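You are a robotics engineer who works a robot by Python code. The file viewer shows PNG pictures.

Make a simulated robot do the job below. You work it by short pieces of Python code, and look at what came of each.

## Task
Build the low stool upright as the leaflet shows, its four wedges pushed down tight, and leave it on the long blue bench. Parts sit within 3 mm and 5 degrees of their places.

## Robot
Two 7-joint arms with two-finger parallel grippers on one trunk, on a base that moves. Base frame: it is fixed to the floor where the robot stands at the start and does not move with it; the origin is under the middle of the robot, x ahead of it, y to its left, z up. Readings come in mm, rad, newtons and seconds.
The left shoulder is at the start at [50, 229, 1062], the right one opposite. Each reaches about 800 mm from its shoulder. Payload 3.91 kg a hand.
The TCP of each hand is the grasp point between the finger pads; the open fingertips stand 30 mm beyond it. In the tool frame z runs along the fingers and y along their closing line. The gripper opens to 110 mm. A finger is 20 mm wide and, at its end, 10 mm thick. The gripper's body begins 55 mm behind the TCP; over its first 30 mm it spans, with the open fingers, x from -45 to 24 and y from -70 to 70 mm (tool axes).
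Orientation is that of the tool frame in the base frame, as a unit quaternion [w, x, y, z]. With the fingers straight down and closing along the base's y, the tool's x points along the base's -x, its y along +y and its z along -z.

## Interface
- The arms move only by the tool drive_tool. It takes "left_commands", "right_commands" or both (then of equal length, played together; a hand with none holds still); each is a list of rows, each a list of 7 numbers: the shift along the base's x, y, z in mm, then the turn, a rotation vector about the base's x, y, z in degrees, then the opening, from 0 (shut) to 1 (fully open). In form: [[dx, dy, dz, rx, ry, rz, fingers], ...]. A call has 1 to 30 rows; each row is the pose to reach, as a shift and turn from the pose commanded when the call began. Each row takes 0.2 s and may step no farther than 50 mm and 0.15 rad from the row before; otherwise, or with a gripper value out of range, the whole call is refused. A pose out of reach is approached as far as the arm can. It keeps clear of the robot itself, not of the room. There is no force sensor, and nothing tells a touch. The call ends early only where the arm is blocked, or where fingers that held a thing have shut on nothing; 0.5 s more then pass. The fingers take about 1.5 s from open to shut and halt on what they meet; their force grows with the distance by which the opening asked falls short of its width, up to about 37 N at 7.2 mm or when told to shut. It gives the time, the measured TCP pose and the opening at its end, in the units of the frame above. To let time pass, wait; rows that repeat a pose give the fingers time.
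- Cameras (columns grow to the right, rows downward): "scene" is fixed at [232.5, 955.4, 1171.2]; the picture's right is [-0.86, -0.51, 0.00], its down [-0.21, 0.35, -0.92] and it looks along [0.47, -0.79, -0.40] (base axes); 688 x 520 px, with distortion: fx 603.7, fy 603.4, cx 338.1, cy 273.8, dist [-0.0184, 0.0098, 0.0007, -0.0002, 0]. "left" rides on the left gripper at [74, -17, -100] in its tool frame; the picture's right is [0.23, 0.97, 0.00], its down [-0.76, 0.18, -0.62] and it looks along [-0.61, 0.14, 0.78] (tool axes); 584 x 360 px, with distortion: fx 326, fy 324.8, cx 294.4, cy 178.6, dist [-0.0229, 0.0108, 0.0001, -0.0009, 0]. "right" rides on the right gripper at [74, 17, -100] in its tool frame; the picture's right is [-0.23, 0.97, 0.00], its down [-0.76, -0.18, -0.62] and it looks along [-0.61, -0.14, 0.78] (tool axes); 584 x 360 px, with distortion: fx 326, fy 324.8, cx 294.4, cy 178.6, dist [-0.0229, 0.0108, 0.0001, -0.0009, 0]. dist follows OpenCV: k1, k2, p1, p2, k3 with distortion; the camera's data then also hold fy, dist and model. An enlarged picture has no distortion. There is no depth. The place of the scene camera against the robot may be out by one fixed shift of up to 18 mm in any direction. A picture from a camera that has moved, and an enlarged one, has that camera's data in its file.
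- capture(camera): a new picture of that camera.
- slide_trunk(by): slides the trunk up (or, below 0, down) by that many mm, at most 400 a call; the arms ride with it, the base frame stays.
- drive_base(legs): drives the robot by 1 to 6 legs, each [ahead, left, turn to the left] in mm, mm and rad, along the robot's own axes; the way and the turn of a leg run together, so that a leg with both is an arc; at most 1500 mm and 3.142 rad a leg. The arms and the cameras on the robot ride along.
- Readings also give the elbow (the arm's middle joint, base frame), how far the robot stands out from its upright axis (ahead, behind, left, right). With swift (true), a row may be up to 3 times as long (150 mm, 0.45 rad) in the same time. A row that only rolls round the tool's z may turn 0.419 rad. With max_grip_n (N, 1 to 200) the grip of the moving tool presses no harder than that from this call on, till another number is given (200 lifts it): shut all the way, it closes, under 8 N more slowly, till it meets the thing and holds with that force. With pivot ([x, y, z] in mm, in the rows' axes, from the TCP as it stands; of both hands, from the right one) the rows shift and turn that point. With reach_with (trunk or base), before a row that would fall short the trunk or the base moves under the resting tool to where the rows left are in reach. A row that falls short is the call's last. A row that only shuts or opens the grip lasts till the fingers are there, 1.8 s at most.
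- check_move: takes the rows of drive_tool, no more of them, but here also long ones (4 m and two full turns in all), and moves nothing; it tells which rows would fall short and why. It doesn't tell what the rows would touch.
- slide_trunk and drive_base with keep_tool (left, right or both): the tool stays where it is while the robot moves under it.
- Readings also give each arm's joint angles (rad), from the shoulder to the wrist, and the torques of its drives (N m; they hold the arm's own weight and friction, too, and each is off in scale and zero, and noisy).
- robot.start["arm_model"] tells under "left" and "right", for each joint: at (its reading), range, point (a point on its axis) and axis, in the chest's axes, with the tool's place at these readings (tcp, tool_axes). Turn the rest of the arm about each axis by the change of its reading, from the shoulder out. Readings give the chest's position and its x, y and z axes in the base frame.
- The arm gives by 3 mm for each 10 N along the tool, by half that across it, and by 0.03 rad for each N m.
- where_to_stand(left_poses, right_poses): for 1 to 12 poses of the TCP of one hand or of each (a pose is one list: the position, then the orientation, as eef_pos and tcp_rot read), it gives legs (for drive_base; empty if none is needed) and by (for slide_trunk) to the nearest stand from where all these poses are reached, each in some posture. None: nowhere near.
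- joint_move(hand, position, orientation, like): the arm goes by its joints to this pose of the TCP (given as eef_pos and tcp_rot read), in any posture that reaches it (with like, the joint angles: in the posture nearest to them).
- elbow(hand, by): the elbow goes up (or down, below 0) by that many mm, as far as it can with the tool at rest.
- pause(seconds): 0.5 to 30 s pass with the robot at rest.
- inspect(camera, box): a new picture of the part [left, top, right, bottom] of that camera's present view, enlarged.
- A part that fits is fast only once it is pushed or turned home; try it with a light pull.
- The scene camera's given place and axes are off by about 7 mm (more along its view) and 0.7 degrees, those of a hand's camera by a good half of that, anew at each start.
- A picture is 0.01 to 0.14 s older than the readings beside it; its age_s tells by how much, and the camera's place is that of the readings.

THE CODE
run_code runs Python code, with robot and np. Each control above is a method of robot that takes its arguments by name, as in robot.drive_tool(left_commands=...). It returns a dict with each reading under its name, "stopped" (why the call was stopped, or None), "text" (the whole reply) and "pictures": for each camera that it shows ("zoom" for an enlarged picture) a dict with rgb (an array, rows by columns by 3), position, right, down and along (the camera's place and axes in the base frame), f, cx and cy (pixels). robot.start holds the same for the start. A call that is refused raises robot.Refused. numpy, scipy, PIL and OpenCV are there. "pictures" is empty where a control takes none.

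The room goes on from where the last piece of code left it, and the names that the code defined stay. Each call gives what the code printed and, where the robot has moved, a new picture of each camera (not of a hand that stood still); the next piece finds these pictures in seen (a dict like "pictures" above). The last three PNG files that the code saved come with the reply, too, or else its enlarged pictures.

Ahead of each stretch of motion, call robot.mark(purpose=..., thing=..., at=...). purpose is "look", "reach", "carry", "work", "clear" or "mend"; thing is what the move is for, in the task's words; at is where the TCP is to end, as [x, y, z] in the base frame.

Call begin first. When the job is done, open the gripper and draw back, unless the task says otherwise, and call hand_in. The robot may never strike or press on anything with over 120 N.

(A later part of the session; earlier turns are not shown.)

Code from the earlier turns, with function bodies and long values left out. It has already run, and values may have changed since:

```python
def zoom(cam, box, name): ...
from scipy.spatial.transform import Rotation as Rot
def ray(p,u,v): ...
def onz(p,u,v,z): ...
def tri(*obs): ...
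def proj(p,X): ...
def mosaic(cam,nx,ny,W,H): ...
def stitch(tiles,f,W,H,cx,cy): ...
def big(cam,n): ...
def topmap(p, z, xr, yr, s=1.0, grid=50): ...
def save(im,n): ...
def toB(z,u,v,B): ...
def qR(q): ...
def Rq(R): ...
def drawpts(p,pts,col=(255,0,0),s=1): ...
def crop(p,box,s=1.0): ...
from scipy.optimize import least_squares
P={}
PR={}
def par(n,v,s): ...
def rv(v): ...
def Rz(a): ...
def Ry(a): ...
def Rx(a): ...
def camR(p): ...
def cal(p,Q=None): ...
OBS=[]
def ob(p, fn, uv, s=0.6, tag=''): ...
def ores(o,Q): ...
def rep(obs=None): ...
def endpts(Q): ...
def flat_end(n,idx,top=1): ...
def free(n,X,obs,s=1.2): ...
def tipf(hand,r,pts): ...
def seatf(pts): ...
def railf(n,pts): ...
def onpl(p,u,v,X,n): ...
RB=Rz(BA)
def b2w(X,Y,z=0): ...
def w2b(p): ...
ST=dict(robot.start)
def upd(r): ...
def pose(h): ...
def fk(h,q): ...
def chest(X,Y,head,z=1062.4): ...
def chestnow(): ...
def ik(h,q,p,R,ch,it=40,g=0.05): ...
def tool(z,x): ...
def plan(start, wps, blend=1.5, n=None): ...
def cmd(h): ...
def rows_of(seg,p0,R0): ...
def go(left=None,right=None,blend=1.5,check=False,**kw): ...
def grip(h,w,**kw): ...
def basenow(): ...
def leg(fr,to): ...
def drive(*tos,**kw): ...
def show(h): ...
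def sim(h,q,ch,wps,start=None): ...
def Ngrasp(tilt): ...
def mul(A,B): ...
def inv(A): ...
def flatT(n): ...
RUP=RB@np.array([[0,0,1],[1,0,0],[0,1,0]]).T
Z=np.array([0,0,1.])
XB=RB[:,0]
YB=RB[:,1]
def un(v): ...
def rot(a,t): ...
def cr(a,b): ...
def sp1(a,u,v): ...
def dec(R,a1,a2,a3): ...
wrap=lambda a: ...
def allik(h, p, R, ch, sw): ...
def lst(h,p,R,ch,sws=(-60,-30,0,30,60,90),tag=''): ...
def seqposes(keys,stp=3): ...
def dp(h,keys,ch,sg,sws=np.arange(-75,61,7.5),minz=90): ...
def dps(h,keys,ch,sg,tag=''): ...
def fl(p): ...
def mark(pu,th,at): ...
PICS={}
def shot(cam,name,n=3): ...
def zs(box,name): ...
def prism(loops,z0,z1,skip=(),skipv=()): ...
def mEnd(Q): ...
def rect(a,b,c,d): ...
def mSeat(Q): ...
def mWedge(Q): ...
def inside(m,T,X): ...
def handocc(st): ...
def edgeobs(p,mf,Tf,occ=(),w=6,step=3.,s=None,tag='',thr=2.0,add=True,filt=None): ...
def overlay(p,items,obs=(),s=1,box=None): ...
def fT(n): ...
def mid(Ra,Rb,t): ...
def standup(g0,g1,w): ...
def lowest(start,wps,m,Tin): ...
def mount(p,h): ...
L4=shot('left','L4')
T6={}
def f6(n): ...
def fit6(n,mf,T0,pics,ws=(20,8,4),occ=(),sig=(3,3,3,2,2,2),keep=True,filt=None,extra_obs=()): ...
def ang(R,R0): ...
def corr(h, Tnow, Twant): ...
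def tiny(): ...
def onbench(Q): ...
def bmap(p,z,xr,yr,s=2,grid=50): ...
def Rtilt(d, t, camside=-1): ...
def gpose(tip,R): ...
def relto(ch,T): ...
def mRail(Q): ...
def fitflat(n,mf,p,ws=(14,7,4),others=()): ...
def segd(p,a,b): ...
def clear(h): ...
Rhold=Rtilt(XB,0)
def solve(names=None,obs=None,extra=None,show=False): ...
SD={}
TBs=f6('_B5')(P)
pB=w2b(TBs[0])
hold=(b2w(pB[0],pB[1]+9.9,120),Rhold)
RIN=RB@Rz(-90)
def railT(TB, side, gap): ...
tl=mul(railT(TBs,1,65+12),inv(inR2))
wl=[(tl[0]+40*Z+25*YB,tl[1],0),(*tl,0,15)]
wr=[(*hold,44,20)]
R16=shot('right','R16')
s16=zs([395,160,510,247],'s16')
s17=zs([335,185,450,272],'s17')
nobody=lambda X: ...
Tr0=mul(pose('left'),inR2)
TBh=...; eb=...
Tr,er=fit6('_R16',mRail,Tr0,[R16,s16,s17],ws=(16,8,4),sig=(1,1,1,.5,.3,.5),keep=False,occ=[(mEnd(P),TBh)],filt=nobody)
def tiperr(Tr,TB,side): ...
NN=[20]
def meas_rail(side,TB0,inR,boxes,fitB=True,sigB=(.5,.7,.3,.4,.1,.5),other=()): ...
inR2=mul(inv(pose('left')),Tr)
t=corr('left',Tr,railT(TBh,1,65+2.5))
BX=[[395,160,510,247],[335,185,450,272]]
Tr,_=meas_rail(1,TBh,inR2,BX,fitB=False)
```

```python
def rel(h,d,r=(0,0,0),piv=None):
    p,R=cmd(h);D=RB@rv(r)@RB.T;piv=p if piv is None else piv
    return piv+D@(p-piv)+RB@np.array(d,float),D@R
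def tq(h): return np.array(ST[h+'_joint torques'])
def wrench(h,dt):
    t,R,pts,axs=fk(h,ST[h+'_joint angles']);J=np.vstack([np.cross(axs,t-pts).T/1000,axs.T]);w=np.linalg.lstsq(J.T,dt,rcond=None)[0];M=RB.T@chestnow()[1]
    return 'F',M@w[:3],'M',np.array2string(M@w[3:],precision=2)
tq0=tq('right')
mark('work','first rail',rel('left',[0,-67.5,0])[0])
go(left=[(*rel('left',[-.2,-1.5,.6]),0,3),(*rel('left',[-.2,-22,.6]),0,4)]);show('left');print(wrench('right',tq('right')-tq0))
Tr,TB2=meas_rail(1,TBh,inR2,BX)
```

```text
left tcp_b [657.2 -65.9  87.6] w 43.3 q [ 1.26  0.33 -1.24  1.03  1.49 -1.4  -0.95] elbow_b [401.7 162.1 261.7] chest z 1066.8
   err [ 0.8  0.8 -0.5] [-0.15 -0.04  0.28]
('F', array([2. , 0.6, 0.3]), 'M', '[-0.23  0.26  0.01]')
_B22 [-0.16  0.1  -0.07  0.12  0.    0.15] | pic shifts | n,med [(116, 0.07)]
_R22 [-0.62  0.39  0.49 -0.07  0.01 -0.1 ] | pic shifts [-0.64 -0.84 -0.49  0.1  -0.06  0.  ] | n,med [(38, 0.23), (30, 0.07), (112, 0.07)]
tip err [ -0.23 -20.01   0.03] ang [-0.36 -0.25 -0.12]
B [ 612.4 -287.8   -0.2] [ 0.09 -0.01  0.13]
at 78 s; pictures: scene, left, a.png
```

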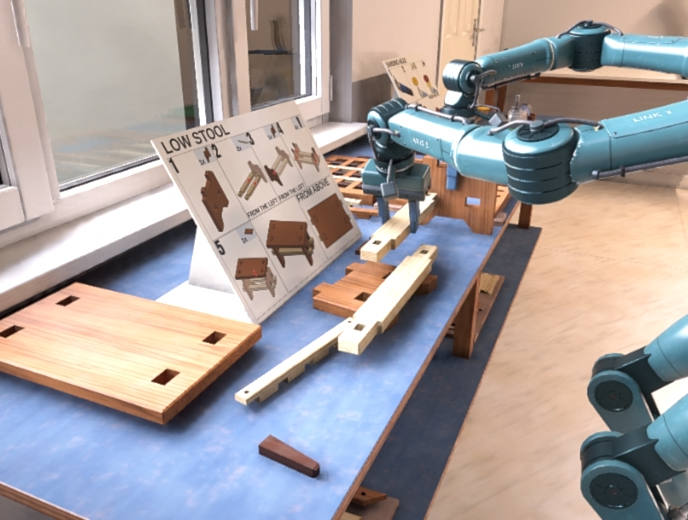

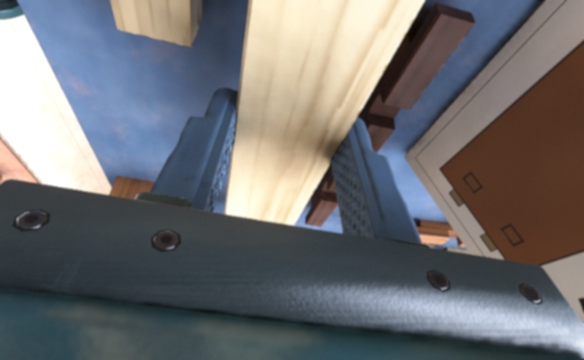

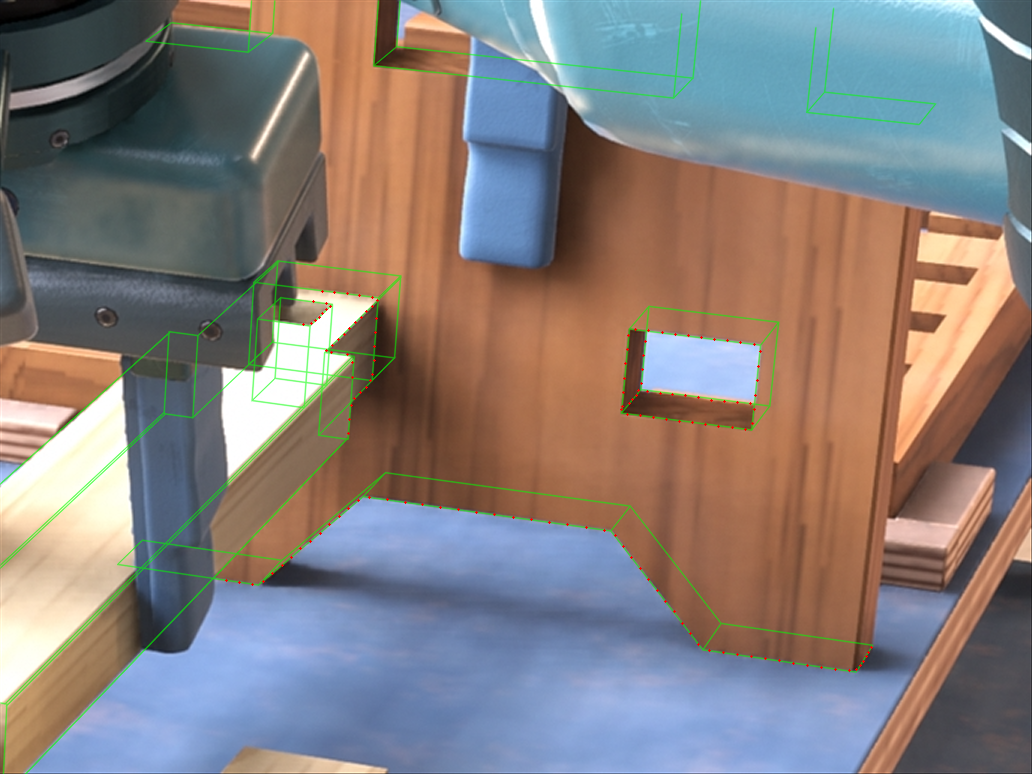

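```python
tl0=tq('left')
go(left=[(*rel('left',[0,-40,0.4],[.2,0,0]),0,7),(*rel('left',[0,-47.5,0.4],[.2,0,0]),0,3)]);show('left');print(wrench('right',tq('right')-tq0),wrench('left',tq('left')-tl0))
Tr,TB2=meas_rail(1,TBh,inR2,BX)
Rp=PICS['R%d'%NN[0]];save(overlay(Rp,[(mRail(P),Tr)],[],.8,[300,100,1752,720]),'b.png')
```

```text
left tcp_b [ 657.4 -112.2   87.9] w 43.3 q [ 1.27  0.21 -1.25  0.95  1.46 -1.38 -0.9 ] elbow_b [412.2 128.6 265.7] chest z 1066.8
   err [ 1.   2.  -0.6] [-0.11  0.    0.11]
('F', array([1. , 2.5, 0.1]), 'M', '[-0.14  0.12  0.08]') ('F', array([ 7.9, -8.3, -1.7]), 'M', '[ 0.59  1.38 -0.51]')
_B23 [-0.09 -0.34  0.1   0.07 -0.    0.09] | pic shifts | n,med [(105, 0.07)]
_R23 [-0.05  0.11  0.32  0.02  0.    0.13] | pic shifts [0. 0. 0. 0. 0. 0.] | n,med [(25, 0.01), (81, 0.04)]
tip err [  0.5  -66.06  -1.25] ang [ 0.03 -0.21  0.  ]
B [ 612.5 -288.3   -0. ] [ 0.04 -0.02  0.07]
at 80 s; pictures: scene, left, a.png, b.png
```

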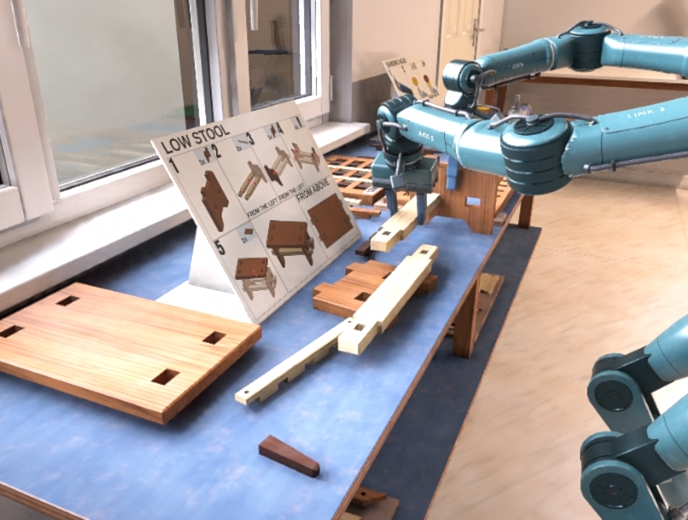

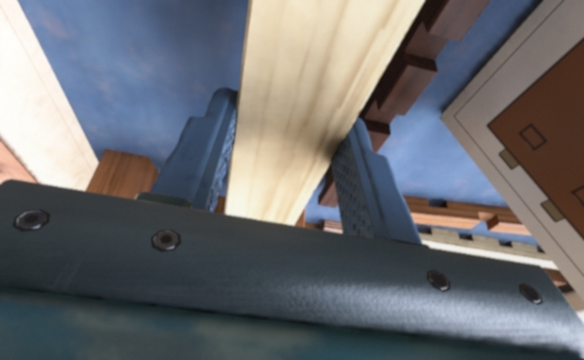

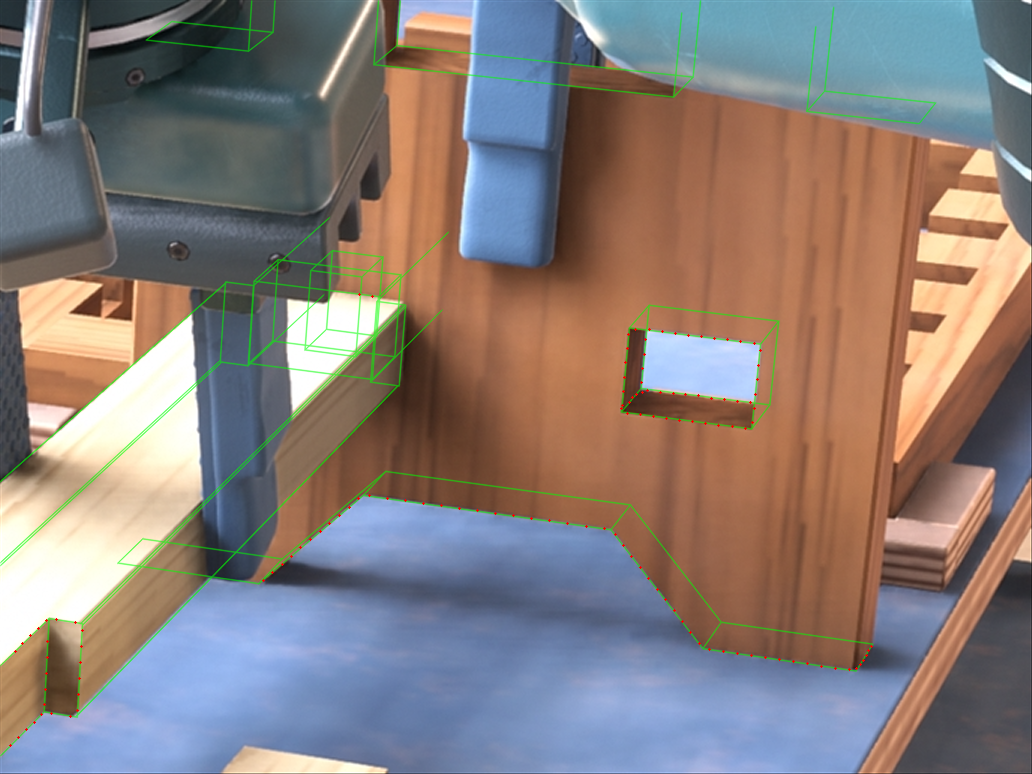

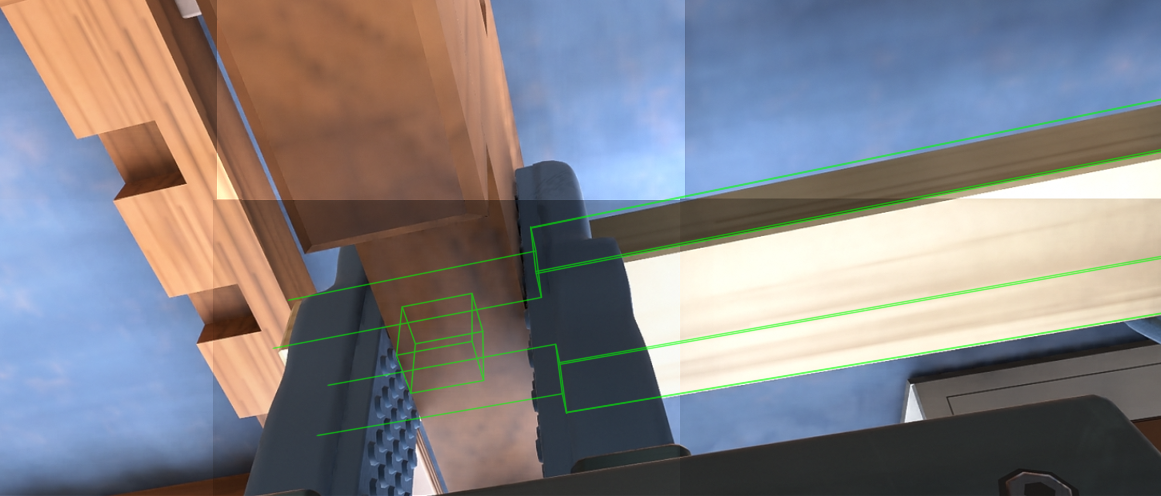

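```python
go(left=[(*rel('left',[0,-3,0]),0,2)]);show('left');show('right');print(wrench('right',tq('right')-tq0))
Tr,TB2=meas_rail(1,TBh,inR2,BX)
for k in('R16','R22','R23','R24'):print(w2b(PICS[k]['position']),ang(camR(PICS[k]),camR(R16)))
```

```text
left tcp_b [ 657.1 -114.8   88.2] w 43.3 q [ 1.27  0.21 -1.25  0.95  1.46 -1.38 -0.9 ] elbow_b [411.6 123.9 265.3] chest z 1066.8
   err [ 0.7  2.4 -0.3] [-0.18  0.09  0.09]
right tcp_b [ 611.1 -279.2  119.6] w 19.6 q [ 1.62  0.45 -1.78  1.34 -1.49  1.4  -2.26] elbow_b [ 408.3 -498.7  360.3] chest z 1066.8
   err [-1.3 -0.2 -0.4] [-0.24 -0.22 -0.18]
('F', array([-0.7,  5. , -0.7]), 'M', '[-0.44 -0.42 -0.13]')
_B24 [-0.14 -0.88  0.29  0.07 -0.    0.07] | pic shifts | n,med [(105, 0.07)]
_R24 [ 0.28  0.59 -0.33 -0.13 -0.04  0.05] | pic shifts [0. 0. 0. 0. 0. 0.] | n,med [(25, 0.01), (82, 0.07)]
tip err [  0.23 -67.6   -1.  ] ang [-0.21 -0.17 -0.06]
B [ 612.4 -288.8    0.2] [ 0.05 -0.02  0.04]
[ 539.2 -260.   219. ] [0. 0. 0.]
[ 539.  -259.9  219. ] [ 0.01 -0.03 -0.  ]
[ 538.5 -261.5  218.8] [-0.11 -0.06 -0.06]
[ 537.8 -260.7  219.7] [-0.27 -0.08 -0.28]
at 81 s; pictures: scene, a.png
```

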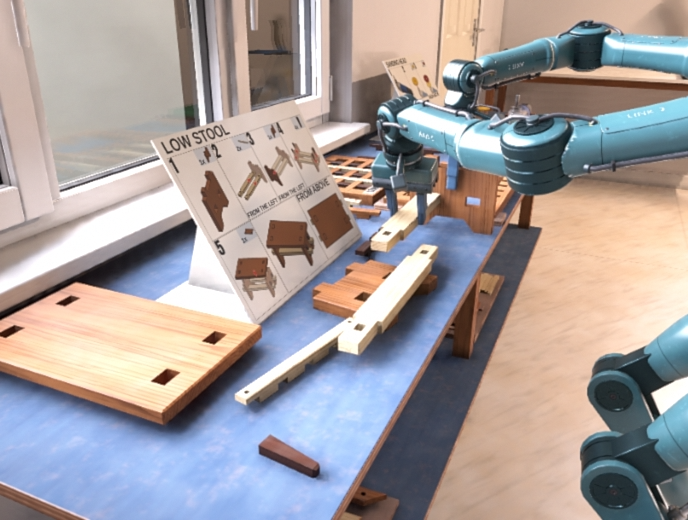

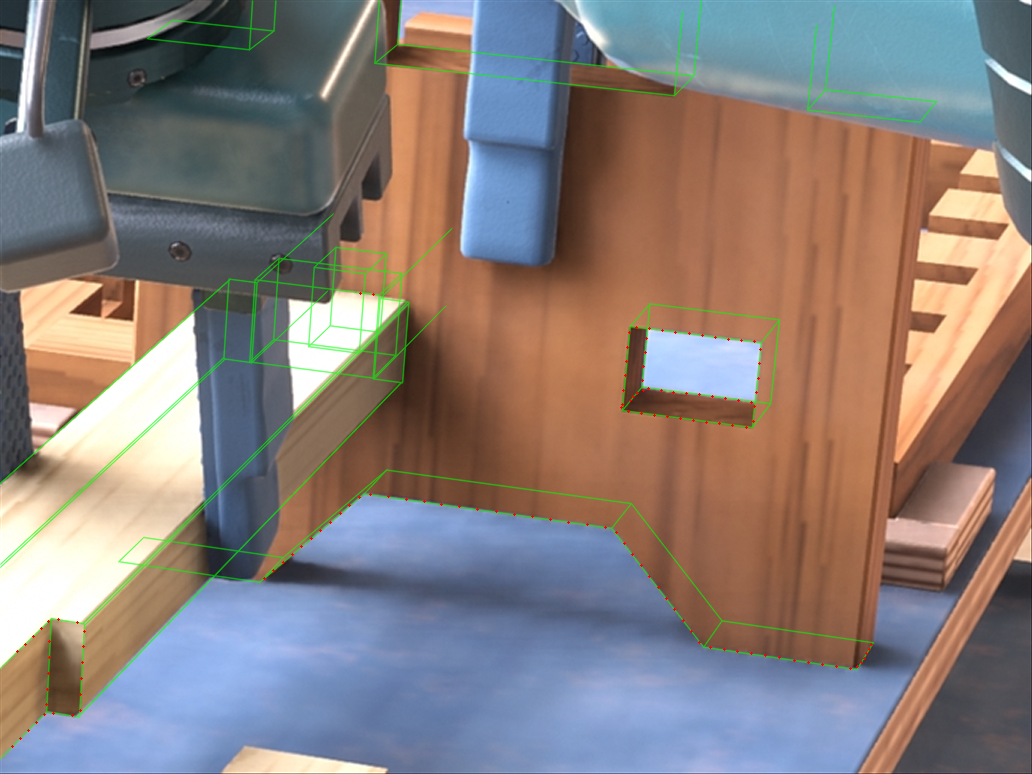

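```python
go(left=[(*rel('left',[0,3.5,0]),0,4)],blend=.5)
TR1p=(b2w(595.9,119.3,19.8),RIN@Rz(-.3));g=gpose(TR1p[0]+TR1p[1]@[-30,0,6.5],Rtilt(TR1p[1][:,0],20))
mark('clear','first rail',rel('left',[0,20,45])[0])
grip('left',62)
mark('reach','second rail',g[0])
go(left=[(*rel('left',[0,20,45]),62,20),(g[0]-65*g[1][:,2],g[1],62),(*g,62,15)]);show('left');show('right')
s25=zs([395,160,510,247],'s25');s26=zs([355,185,470,272],'s26');R25=shot('right','R25')
TB2,eb=fit6('_B25',mEnd,TBh,[s25],ws=(14,8,4),sig=(.5,.7,.3,.6,.1,.5),keep=False,occ=[(mRail(P),railT(TBh,1,0))])
def rail_in(TB,side,a):
    # a: gap, pitch about X, yaw, about the mortise's middle
    T=railT(TB,side,a[0]);pv=mul(TB,(np.array([65,45*side,10.]),np.eye(3)))[0];D=RB@rv([a[1],0,a[2]])@RB.T
    return pv+D@(T[0]-pv),D@T[1]
save(overlay(s26,[(mRail(P),rail_in(TB2,1,[0,0,0])),(mEnd(P),TB2)],[],1.5),'a.png');print(w2b(TB2[0]),ang(TB2[1],RUP))
```

```text
left width 62.5
left tcp_b [596.  160.3  53.5] w 62.5 q [ 1.09  0.88 -1.17  1.27  1.61 -1.4  -1.27] elbow_b [306.6 307.  257.3] chest z 1066.9
   err [-0.1  0.7 -1. ] [-0.06 -0.09  0.07]
right tcp_b [ 612.1 -277.5  120.2] w 19.6 q [ 1.62  0.45 -1.78  1.34 -1.49  1.4  -2.26] elbow_b [ 407.5 -491.3  360. ] chest z 1066.9
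   err [-0.3  1.5  0.2] [-0.24 -0.22  0.06]
_B25 [-0.25  0.28 -0.01  0.6   0.16  0.12] | pic shifts | n,med [(107, 0.15)]
[ 612.3 -287.7   -0.2] [0.57 0.15 0.1 ]
at 86 s; pictures: scene, left, a.png
```

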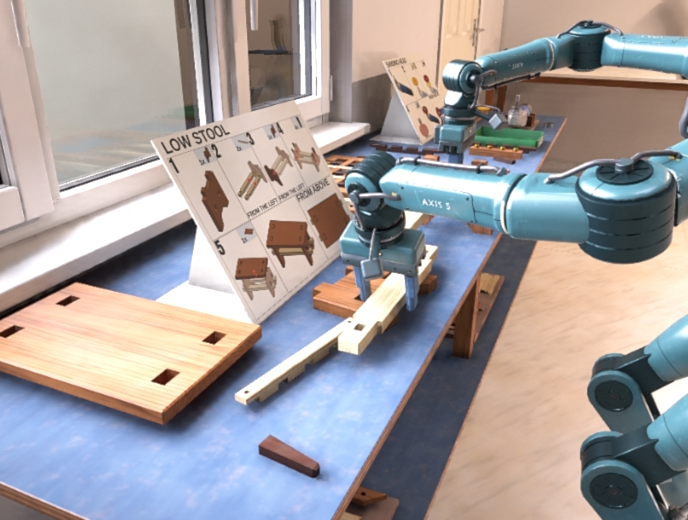

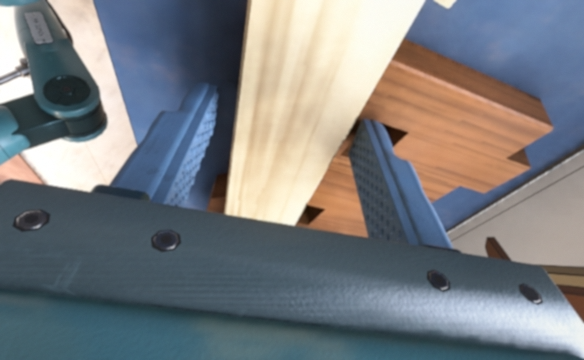

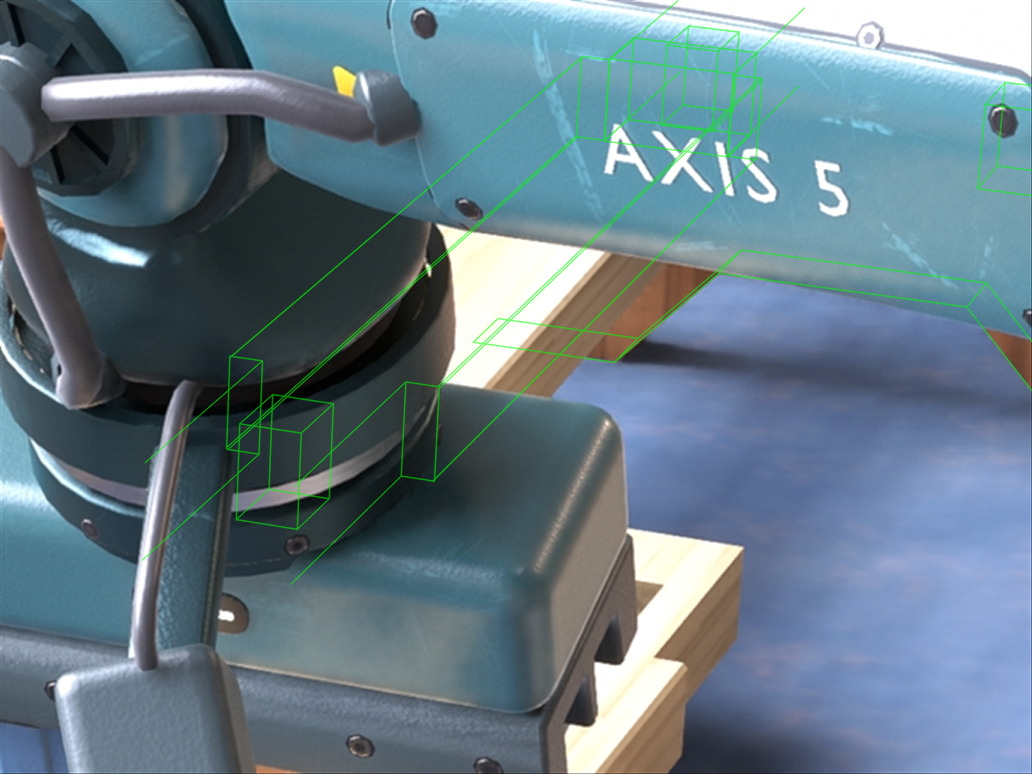

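```python
grip('left',0);assert 40<ST['left_grip_width']<46
inR1=mul(inv(cmd('left')),TR1p);inR1=(inR1[0]+cmd('left')[1].T@(0.7*Z),inR1[1])
tl=mul(railT(TBh,-1,65+7),inv(inR1))
mark('carry','second rail',tl[0])
go(left=[(*rel('left',[-8,-10,28]),0,20),(tl[0]+40*YB,tl[1],0),(*tl,0,12)]);show('left')
BX2=[[410,160,525,247],[375,185,490,272]]
Tr,TB2=meas_rail(-1,TBh,inR1,BX2,other=[(mRail(P),rail_in(TBh,1,[0,-3,0]))])
Rp=PICS['R%d'%NN[0]];save(overlay(Rp,[(mRail(P),Tr),(mEnd(P),TB2),(mRail(P),rail_in(TBh,1,[0,-3,0]))],[],1,[500,0,1752,720]),'b.png')
```

```text
left width 43.6
left tcp_b [569.4 -37.1  89.3] w 43.6 q [ 1.17  0.62 -1.24  1.56  1.47 -1.39 -0.71] elbow_b [361.6 247.1 248.9] chest z 1065.8
   err [ 1.8 -1.   0.6] [ 0.13  0.08 -0.23]
_B25 [-0.15 -0.09 -0.01  0.03 -0.02  0.11] | pic shifts | n,med [(37, 0.01)]
_R25 [-0.77  0.96 -0.39  0.02  0.05 -0.03] | pic shifts [-0.49 -0.77 -0.22  0.08 -0.04 -0.06] | n,med [(25, 0.01), (15, 0.07), (91, 0.06)]
tip err [ 0.2   7.22 -0.38] ang [ 0.12  0.15 -0.37]
B [ 612.4 -288.    -0.1] [ 0.01 -0.03  0.09]
at 90 s; pictures: scene, left, a.png, b.png
```

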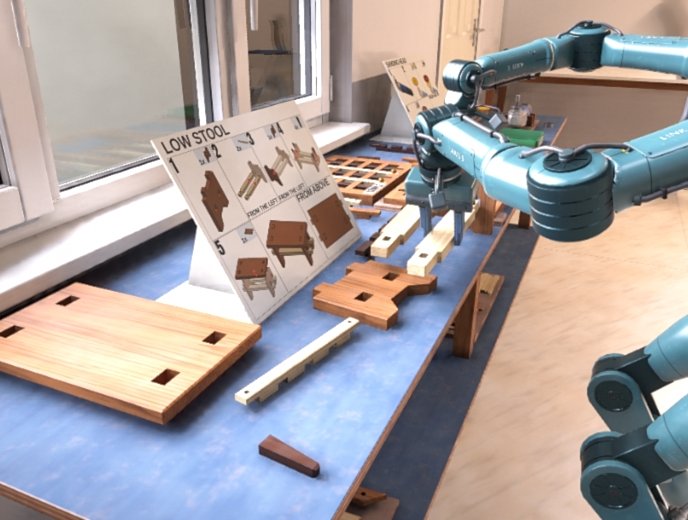

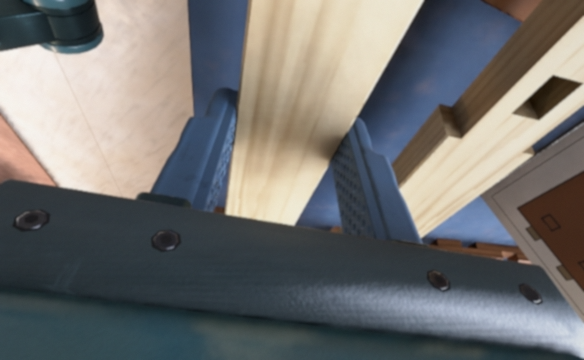

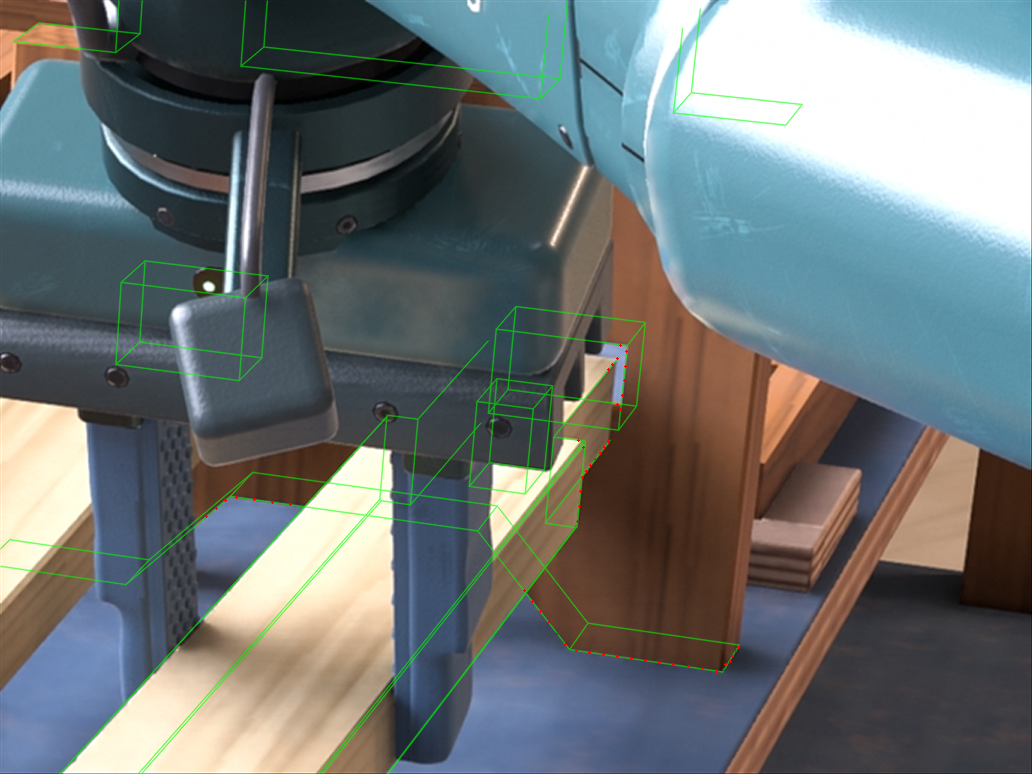

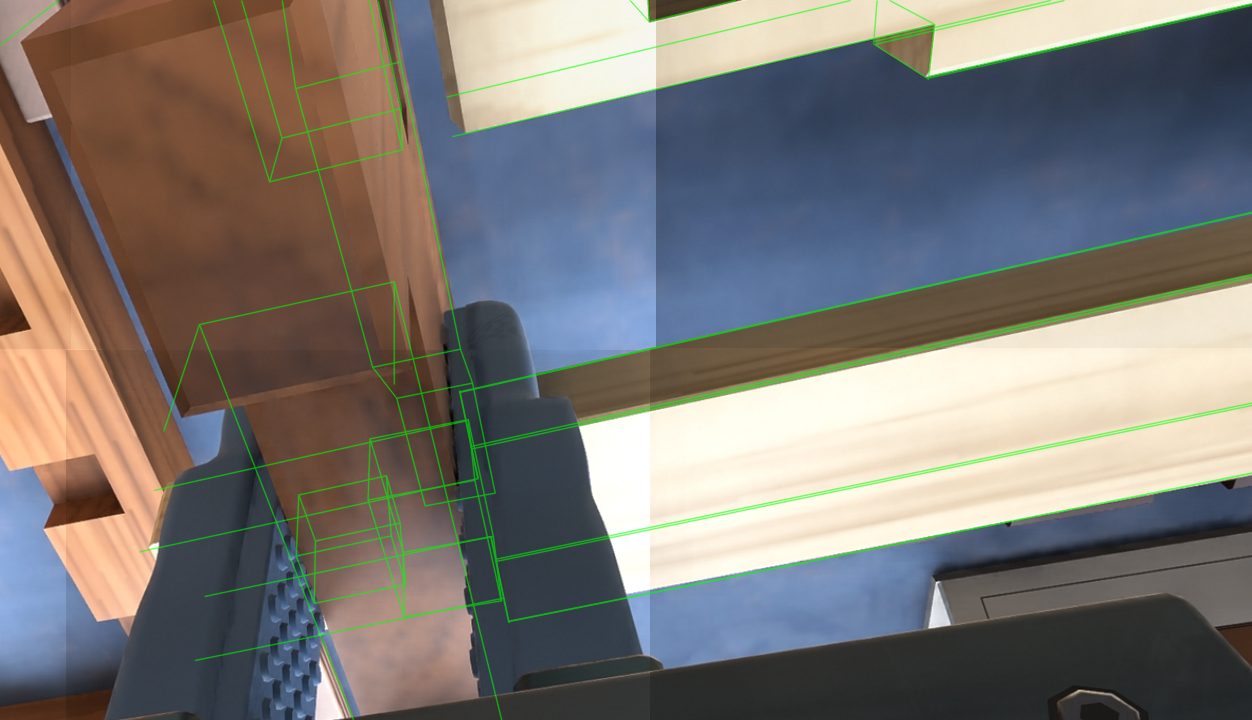

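```python
NN[0]=30
inR1=mul(inv(pose('left')),Tr);c0=cmd('left');Tr_0=Tr
def tg(gap): return mul(mul(railT(TBh,-1,gap),inv(Tr_0)),c0)
mark('work','second rail',tg(0)[0])
go(left=[(*tg(67),0,4),(*tg(50),0,4)])
Tr,TB2=meas_rail(-1,TBh,inR1,BX2,other=[(mRail(P),rail_in(TBh,1,[0,-3,0]))])
assert np.linalg.norm(TB2[0]-TBh[0])<1 and np.linalg.norm(pose('left')[0]-cmd('left')[0])<4 and np.linalg.norm(pose('right')[0]-cmd('right')[0])<3
go(left=[(*tg(5),0,7),(*tg(-3.5),0,3)]);show('left');show('right')
Tr,TB2=meas_rail(-1,TBh,inR1,BX2,other=[(mRail(P),rail_in(TBh,1,[0,-3,0]))])
Rp=PICS['R%d'%NN[0]];save(crop(Rp,[500,0,1300,400],1.3)['rgb'],'b.png')
```

```text
_B31 [-0.09 -0.22  0.07  0.05  0.02  0.1 ] | pic shifts | n,med [(29, 0.0)]
_R31 [ 1.32 -0.15 -0.22  0.07  0.02 -0.24] | pic shifts [ 0.65  1.26  0.49 -0.14  0.06  0.05] | n,med [(7, 0.34), (9, 0.09), (85, 0.02)]
tip err [ -0.11 -13.29  -0.3 ] ang [-0.09 -0.16  0.03]
B [ 612.5 -288.2   -0.1] [0.02 0.   0.08]
left tcp_b [ 566.6 -108.    87.8] w 43.6 q [ 1.18  0.44 -1.26  1.51  1.4  -1.38 -0.59] elbow_b [385.6 197.2 242.8] chest z 1065.8
   err [ 0.   3.5 -0.7] [-0.15  0.07  0.03]
right tcp_b [ 613.2 -278.9  118.5] w 19.6 q [ 1.63  0.45 -1.78  1.34 -1.49  1.4  -2.26] elbow_b [ 409.5 -496.6  356.5] chest z 1065.8
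   err [ 0.7  0.1 -1.5] [-0.25 -0.33  0.17]
_B32 [-0.09 -0.28  0.06  0.03  0.05  0.25] | pic shifts | n,med [(30, 0.01)]
_R32 [ 0.95 -0.87  0.38  0.24 -0.01  0.03] | pic shifts [ 0.32 -0.07 -0.18  0.01  0.03  0.01] | n,med [(8, 0.13), (61, 0.0), (87, 0.06)]
tip err [  0.41 -64.5   -0.72] ang [-0.07 -0.07  0.04]
B [ 612.5 -288.2   -0.1] [0.   0.04 0.23]
at 94 s; pictures: scene, left, a.png, b.png
```

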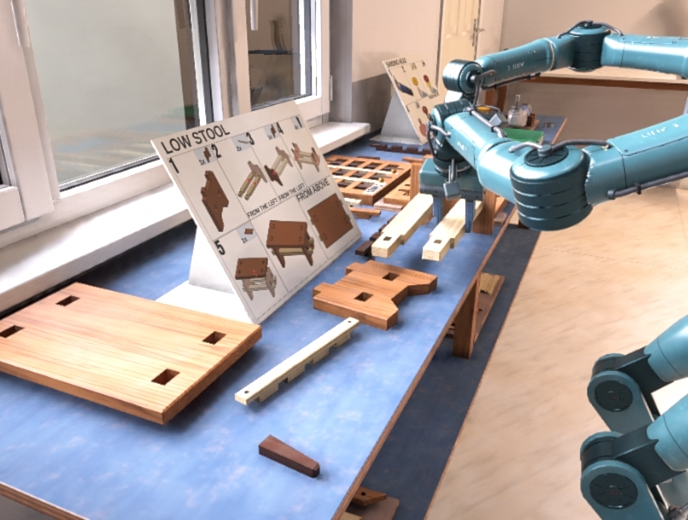

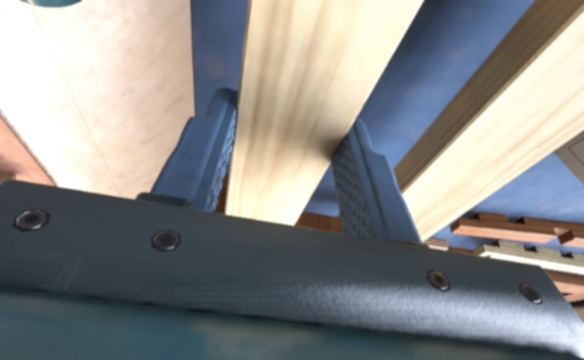

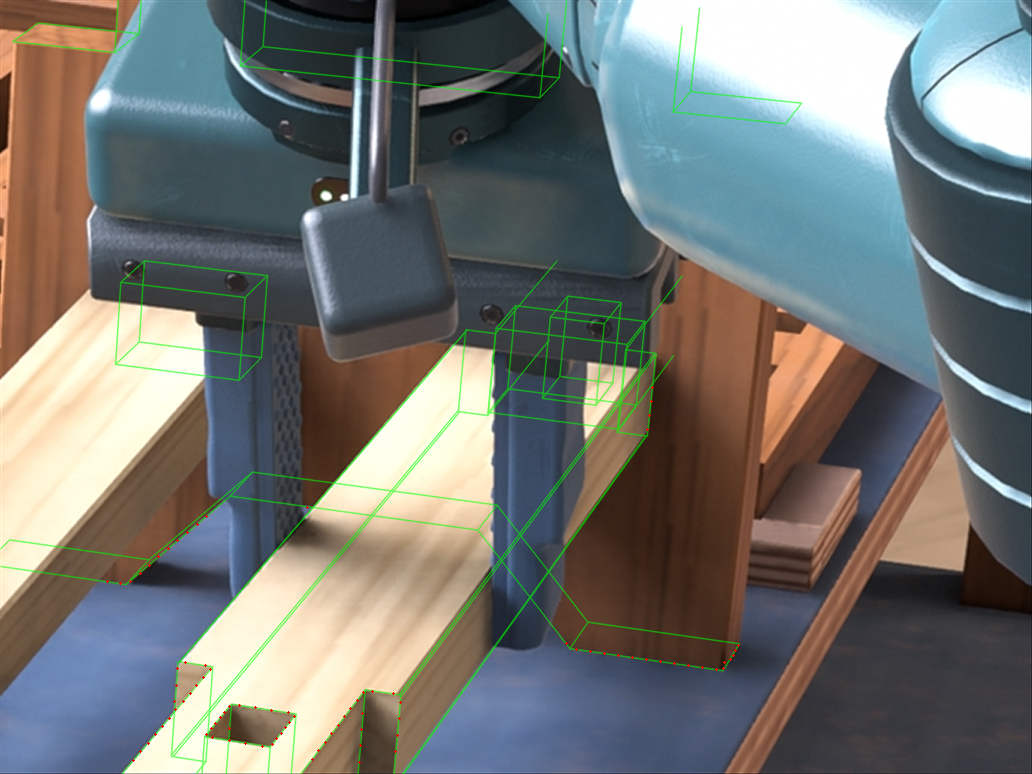

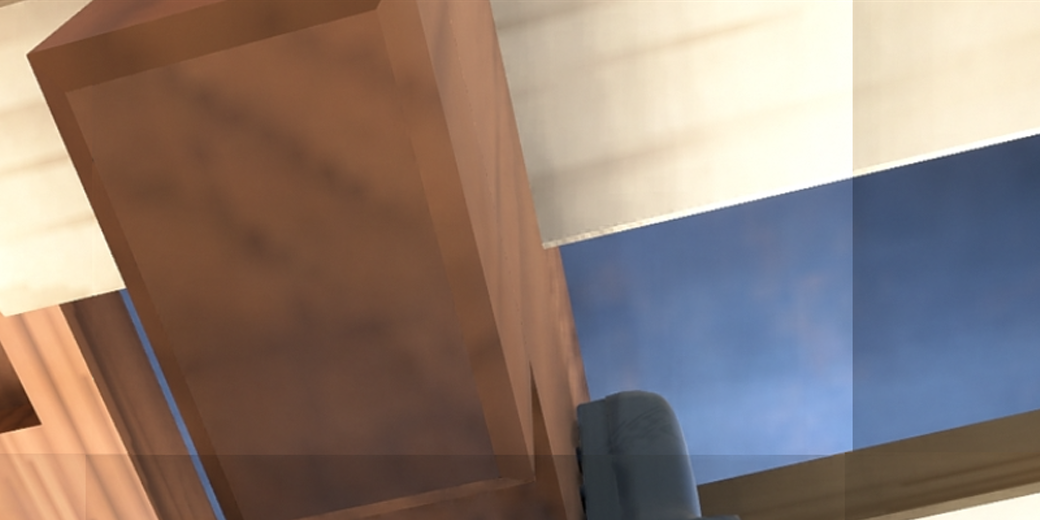

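```python
go(left=[(*tg(-.5),0,4)],blend=.5)
mark('clear','second rail',rel('left',[0,20,50])[0])
grip('left',62)
G=Ngrasp(15);gA=mul(flatT('A'),G);print(w2b(gA[0]))
wl=[(*rel('left',[0,25,50]),62,22),(b2w(600,30,165),Rtilt(XB,0),90),(gA[0]+110*Z,gA[1],110),(gA[0]+38*Z,gA[1],110,25)]
t=go(left=wl+[(*gA,110)],check=True);print(t);assert t.startswith('every')
mark('reach','second end of the stool',gA[0])
go(left=wl);show('left');show('right')
L33=shot('left','L33');s33=zs([355,195,470,282],'s33')
TA,eo=fit6('_A33',mEnd,flatT('A'),[L33],ws=(16,8,4),sig=(.3,.3,.01,.01,.01,.3),keep=False,occ=[(mRail(P),rail_in(TBh,s,[0,-3,0])) for s in(1,-1)])
save(overlay(L33,[(mEnd(P),TA)]+[(mRail(P),rail_in(TBh,s,[0,-3,0])) for s in(1,-1)],eo,.8),'a.png')
```

```text
left width 62.3
[646.2  87.5  34.1]
every row is in reach
left tcp_b [645.5  88.   71.5] w 109.9 q [ 1.24  0.48 -1.29  1.18  1.02 -1.7   2.06] elbow_b [390.5 205.9 260.9] chest z 1066.0
   err [-0.6  0.6 -0.6] [-0.1  -0.38  0.08]
right tcp_b [ 612.5 -279.   120.1] w 19.6 q [ 1.63  0.44 -1.78  1.34 -1.49  1.41 -2.25] elbow_b [ 409.1 -492.9  357.5] chest z 1066.0
   err [ 0.  -0.   0.1] [-0.82 -0.3   0.06]
_A33 [ 0.2   0.27 -0.    0.    0.    0.08] | pic shifts [ 0.31  0.74 -1.11 -0.01  0.08  0.03] | n,med [(170, 0.23)]
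at 101 s; pictures: scene, left, a.png
```

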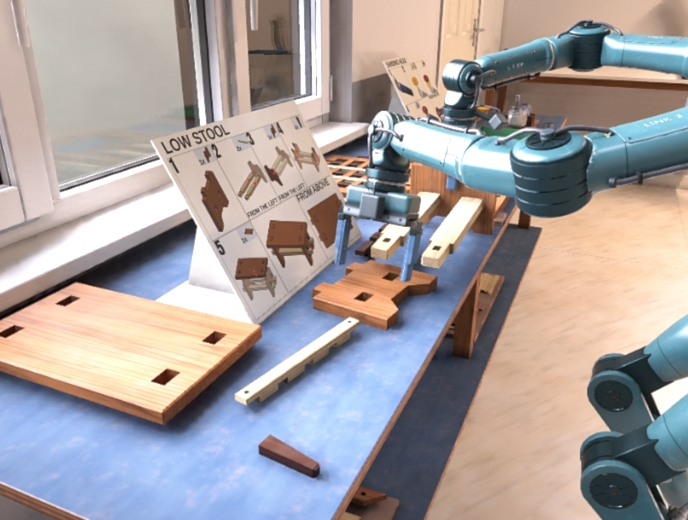

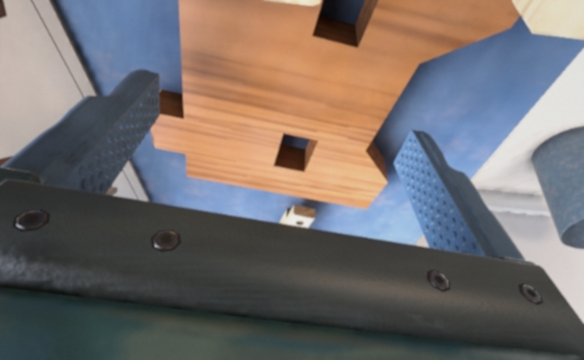

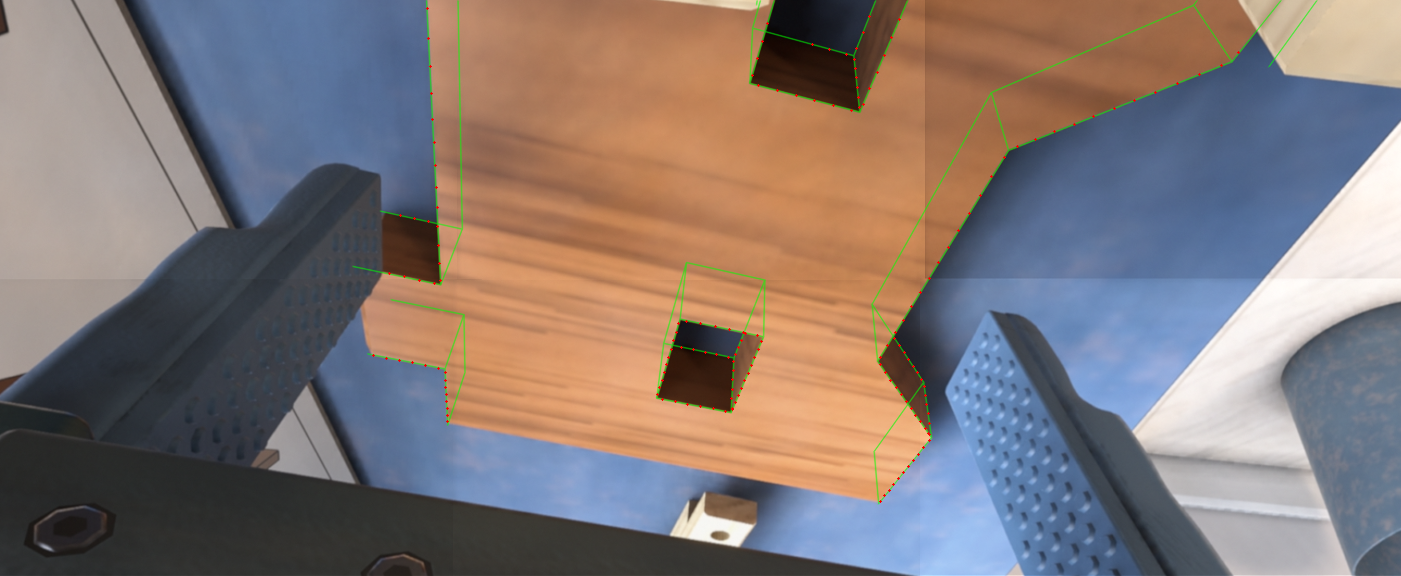

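```python
MT={}
for h in('left','right'):
    ms=[mount(p,h) for p in PICS.values() if p['cam']==h]
    MT[h]=(np.mean([m[0] for m in ms],0),Rot.from_matrix([m[1] for m in ms]).mean().as_matrix());print(h,len(ms),MT[h][0],np.std([m[0] for m in ms],0))
    s=1 if h=='left' else -1;MT[h]=(np.array([74,-17*s,-100.]),MT[h][1])
def toolcam(p):
    c=P[p['id']];R=camR(p);return mul((np.array(p['position'])+R@c[:3],R@rv(c[3:])),inv(MT[p['cam']]))
print('tool in A',mul(inv(TA),toolcam(L33))[0],'ref held B',mul(inv(f6('_B4')(P)),toolcam(L4))[0],'G',G[0])
def fitrails(TB,pics,a0=None,occ=(),ws=(18,10,5,3),sg=(.4,2,2)):
    out=[];eos=[]
    for k,side in enumerate((1,-1)):
        n='_a%d'%k;par(n,[0,-3,0] if a0 is None else a0[k],sg);f=lambda Q,n=n,side=side:rail_in(TB,side,Q[n])
        for w in ws:
            eo=[edgeobs(p,mRail,f,occ,w=w,add=False,filt=lambda X:X[:,0]<-119) for p in pics];solve([n],[e for e in eo if e])
        T=f(P);print(side,np.array2string(P[n],precision=2),'tip',np.array2string(w2b(T[0]+T[1]@[-184.5,0,10]),precision=2),[(len(e[2]),round(float(np.median(abs(ores(e,P)))),2)) for e in eo if e]);out.append(T);eos.append(eo)
    return out,eos
RT,eos=fitrails(TBh,[s33]);save(overlay(s33,[(mRail(P),T) for T in RT],[e[0] for e in eos],1.5),'a.png')
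```

```text
left 9 [ 74.1 -16.9 -99.5] [0.7 0.6 0.9]
right 13 [ 73.1  17.8 -99.6] [1.  0.7 0.8]
tool in A [77.4 -7.3 71.3] ref held B [78.1 -8.2 34.6] G [78.  -7.8 34.1]
1 [ 0.08 -2.6   0.3 ] tip [656.06  35.84  50.44] [(84, 0.07)]
-1 [ 0.05 -2.6   0.11] tip [567.09  35.85  50.45] [(87, 0.01)]
at 101 s; pictures: a.png
```

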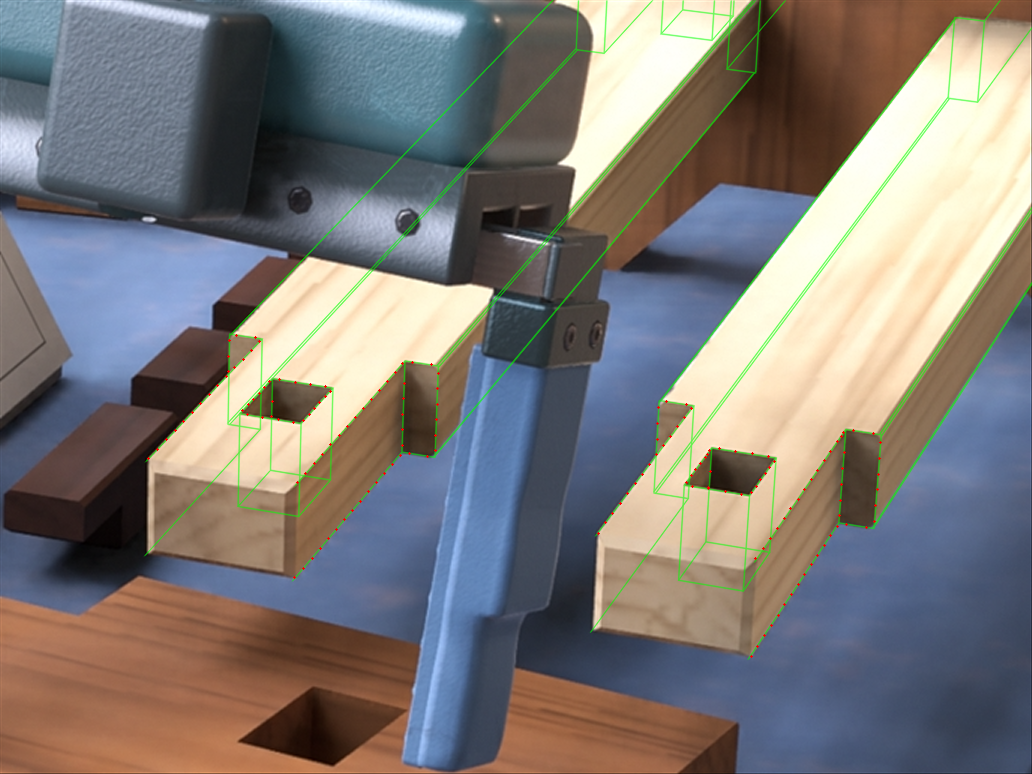

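```python
gA=(gA[0]+.5*XB+.6*Z,gA[1]);go(left=[(*gA,110,12)]);grip('left',0);assert 100<ST['left_grip_width']<106
TAw=(b2w(611.6,46,3.5),RUP);g1=mul(TAw,G)
wl=[(gA[0]+26*Z,gA[1],0,10),(gA[0]+28*Z+55*YB-10*XB,gA[1],0,20),(gA[0]+95*Z+70*YB-25*XB,mid(gA[1],g1[1],.1),0,30),(b2w(610,145,165),mid(gA[1],g1[1],.5),0),(g1[0]+50*Z+30*YB,mid(gA[1],g1[1],.9),0),(g1[0]+10*Z+12*YB,g1[1],0,25),(*g1,0,8)]
hr=rel('right',[0,0,.2],[3.2,0,0],b2w(612,-288,0));hold0=cmd('right')
# clearance of the swinging end
u=np.array([[x,y,z] for x in np.linspace(0,149,16) for y in np.linspace(-90,90,19) for z in(0,20)])
for p,R,g in plan((*gA,0),wl):
    T=mul((p,R),inv(G));V=(u@T[1].T+T[0]-[0,0,P['zb'][0]])@RB
    d=np.linalg.norm(np.maximum(0,np.maximum(np.array([552,-300,50])-V,V-np.array([672,36,79]))),axis=1).min()
    print('%.0f/%.0f/%.0f'%(V[:,2].min(),d,(767+.6*V[:,2]-V[:,0]).min()),end='  ')
t=go(left=wl,check=True);print(t);assert t.startswith('every')
mark('carry','second end of the stool',g1[0])
go(left=wl[:1],right=[(*hr,0,3)]);tiny()
```

```text
left width 103.5
4/26/38  13/17/44  23/7/50  27/3/54  28/2/58  31/13/64  46/19/78  65/26/96  72/46/105  67/55/105  62/61/107  60/67/111  58/72/116  59/77/124  55/77/129  48/71/133  43/65/124  40/58/113  39/51/104  39/44/98  31/34/88  18/24/77  10/17/71  5/12/68  4/10/67  every row is in reach
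at 106 s; pictures: scene, right, left
```

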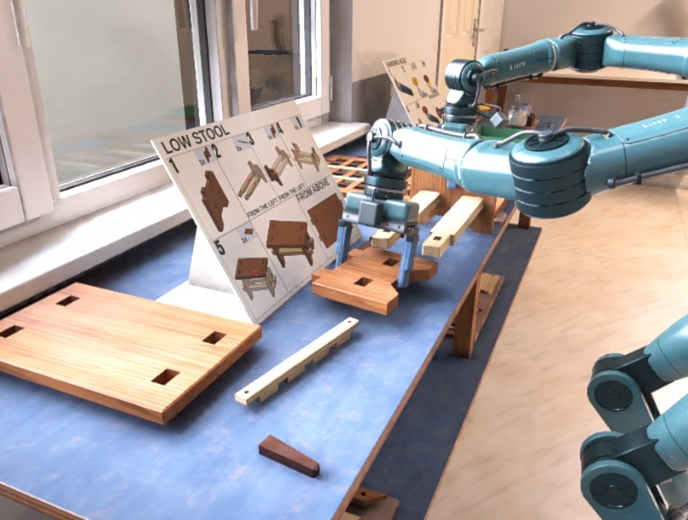

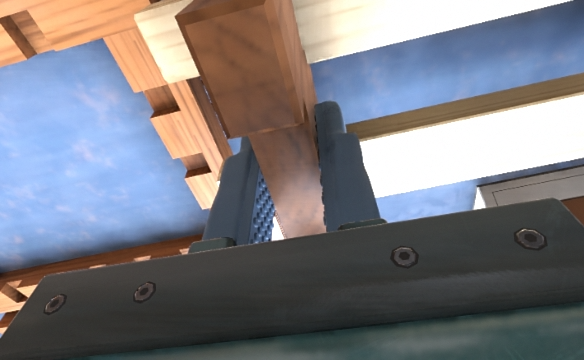

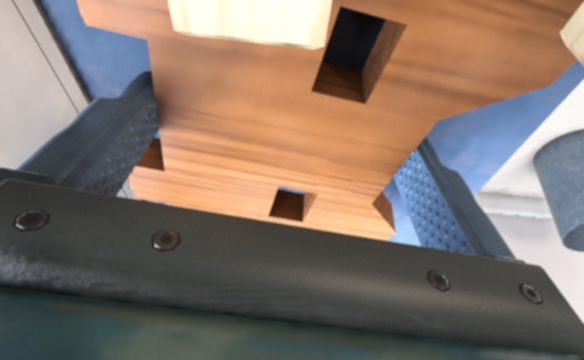

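```python
s34=zs([355,185,470,272],'s34');L34=shot('left','L34')
TBt=(TBh[0]-3*YB+.8*Z,TBh[1])
RT,eos=fitrails(TBt,[s34],a0=[[0,.5,.3],[0,.5,.1]]);save(overlay(s34,[(mRail(P),T) for T in RT],[e[0] for e in eos],1.2),'a.png')
TA,eo=fit6('_A34',mEnd,mul(pose('left'),inv(G)),[L34],ws=(24,10,4),keep=False,occ=[(mRail(P),T) for T in RT])
inA=mul(inv(toolcam(L34)),TA);print(inv(inA)[0],Rot.from_matrix(inv(inA)[1]@G[1].T).as_rotvec(degrees=True).round(2).tolist())
save(overlay(L34,[(mRail(P),T) for T in RT]+[(mEnd(P),TA)],eo,.8),'b.png')
```

```text
1 [0.05 0.62 0.17] tip [656.76  33.13  68.91] [(41, 0.07)]
-1 [ 0.01  0.61 -0.07] tip [568.07  33.12  68.83] [(82, 0.07)]
_A34 [-0.6   0.78 -1.15  0.12  0.3  -0.02] | pic shifts [-0.01  0.01 -0.02 -0.   -0.   -0.  ] | n,med [(151, 0.25)]
[78.  -7.3 34.5] [0.02, -0.24, 0.03]
at 106 s; pictures: a.png, b.png
```

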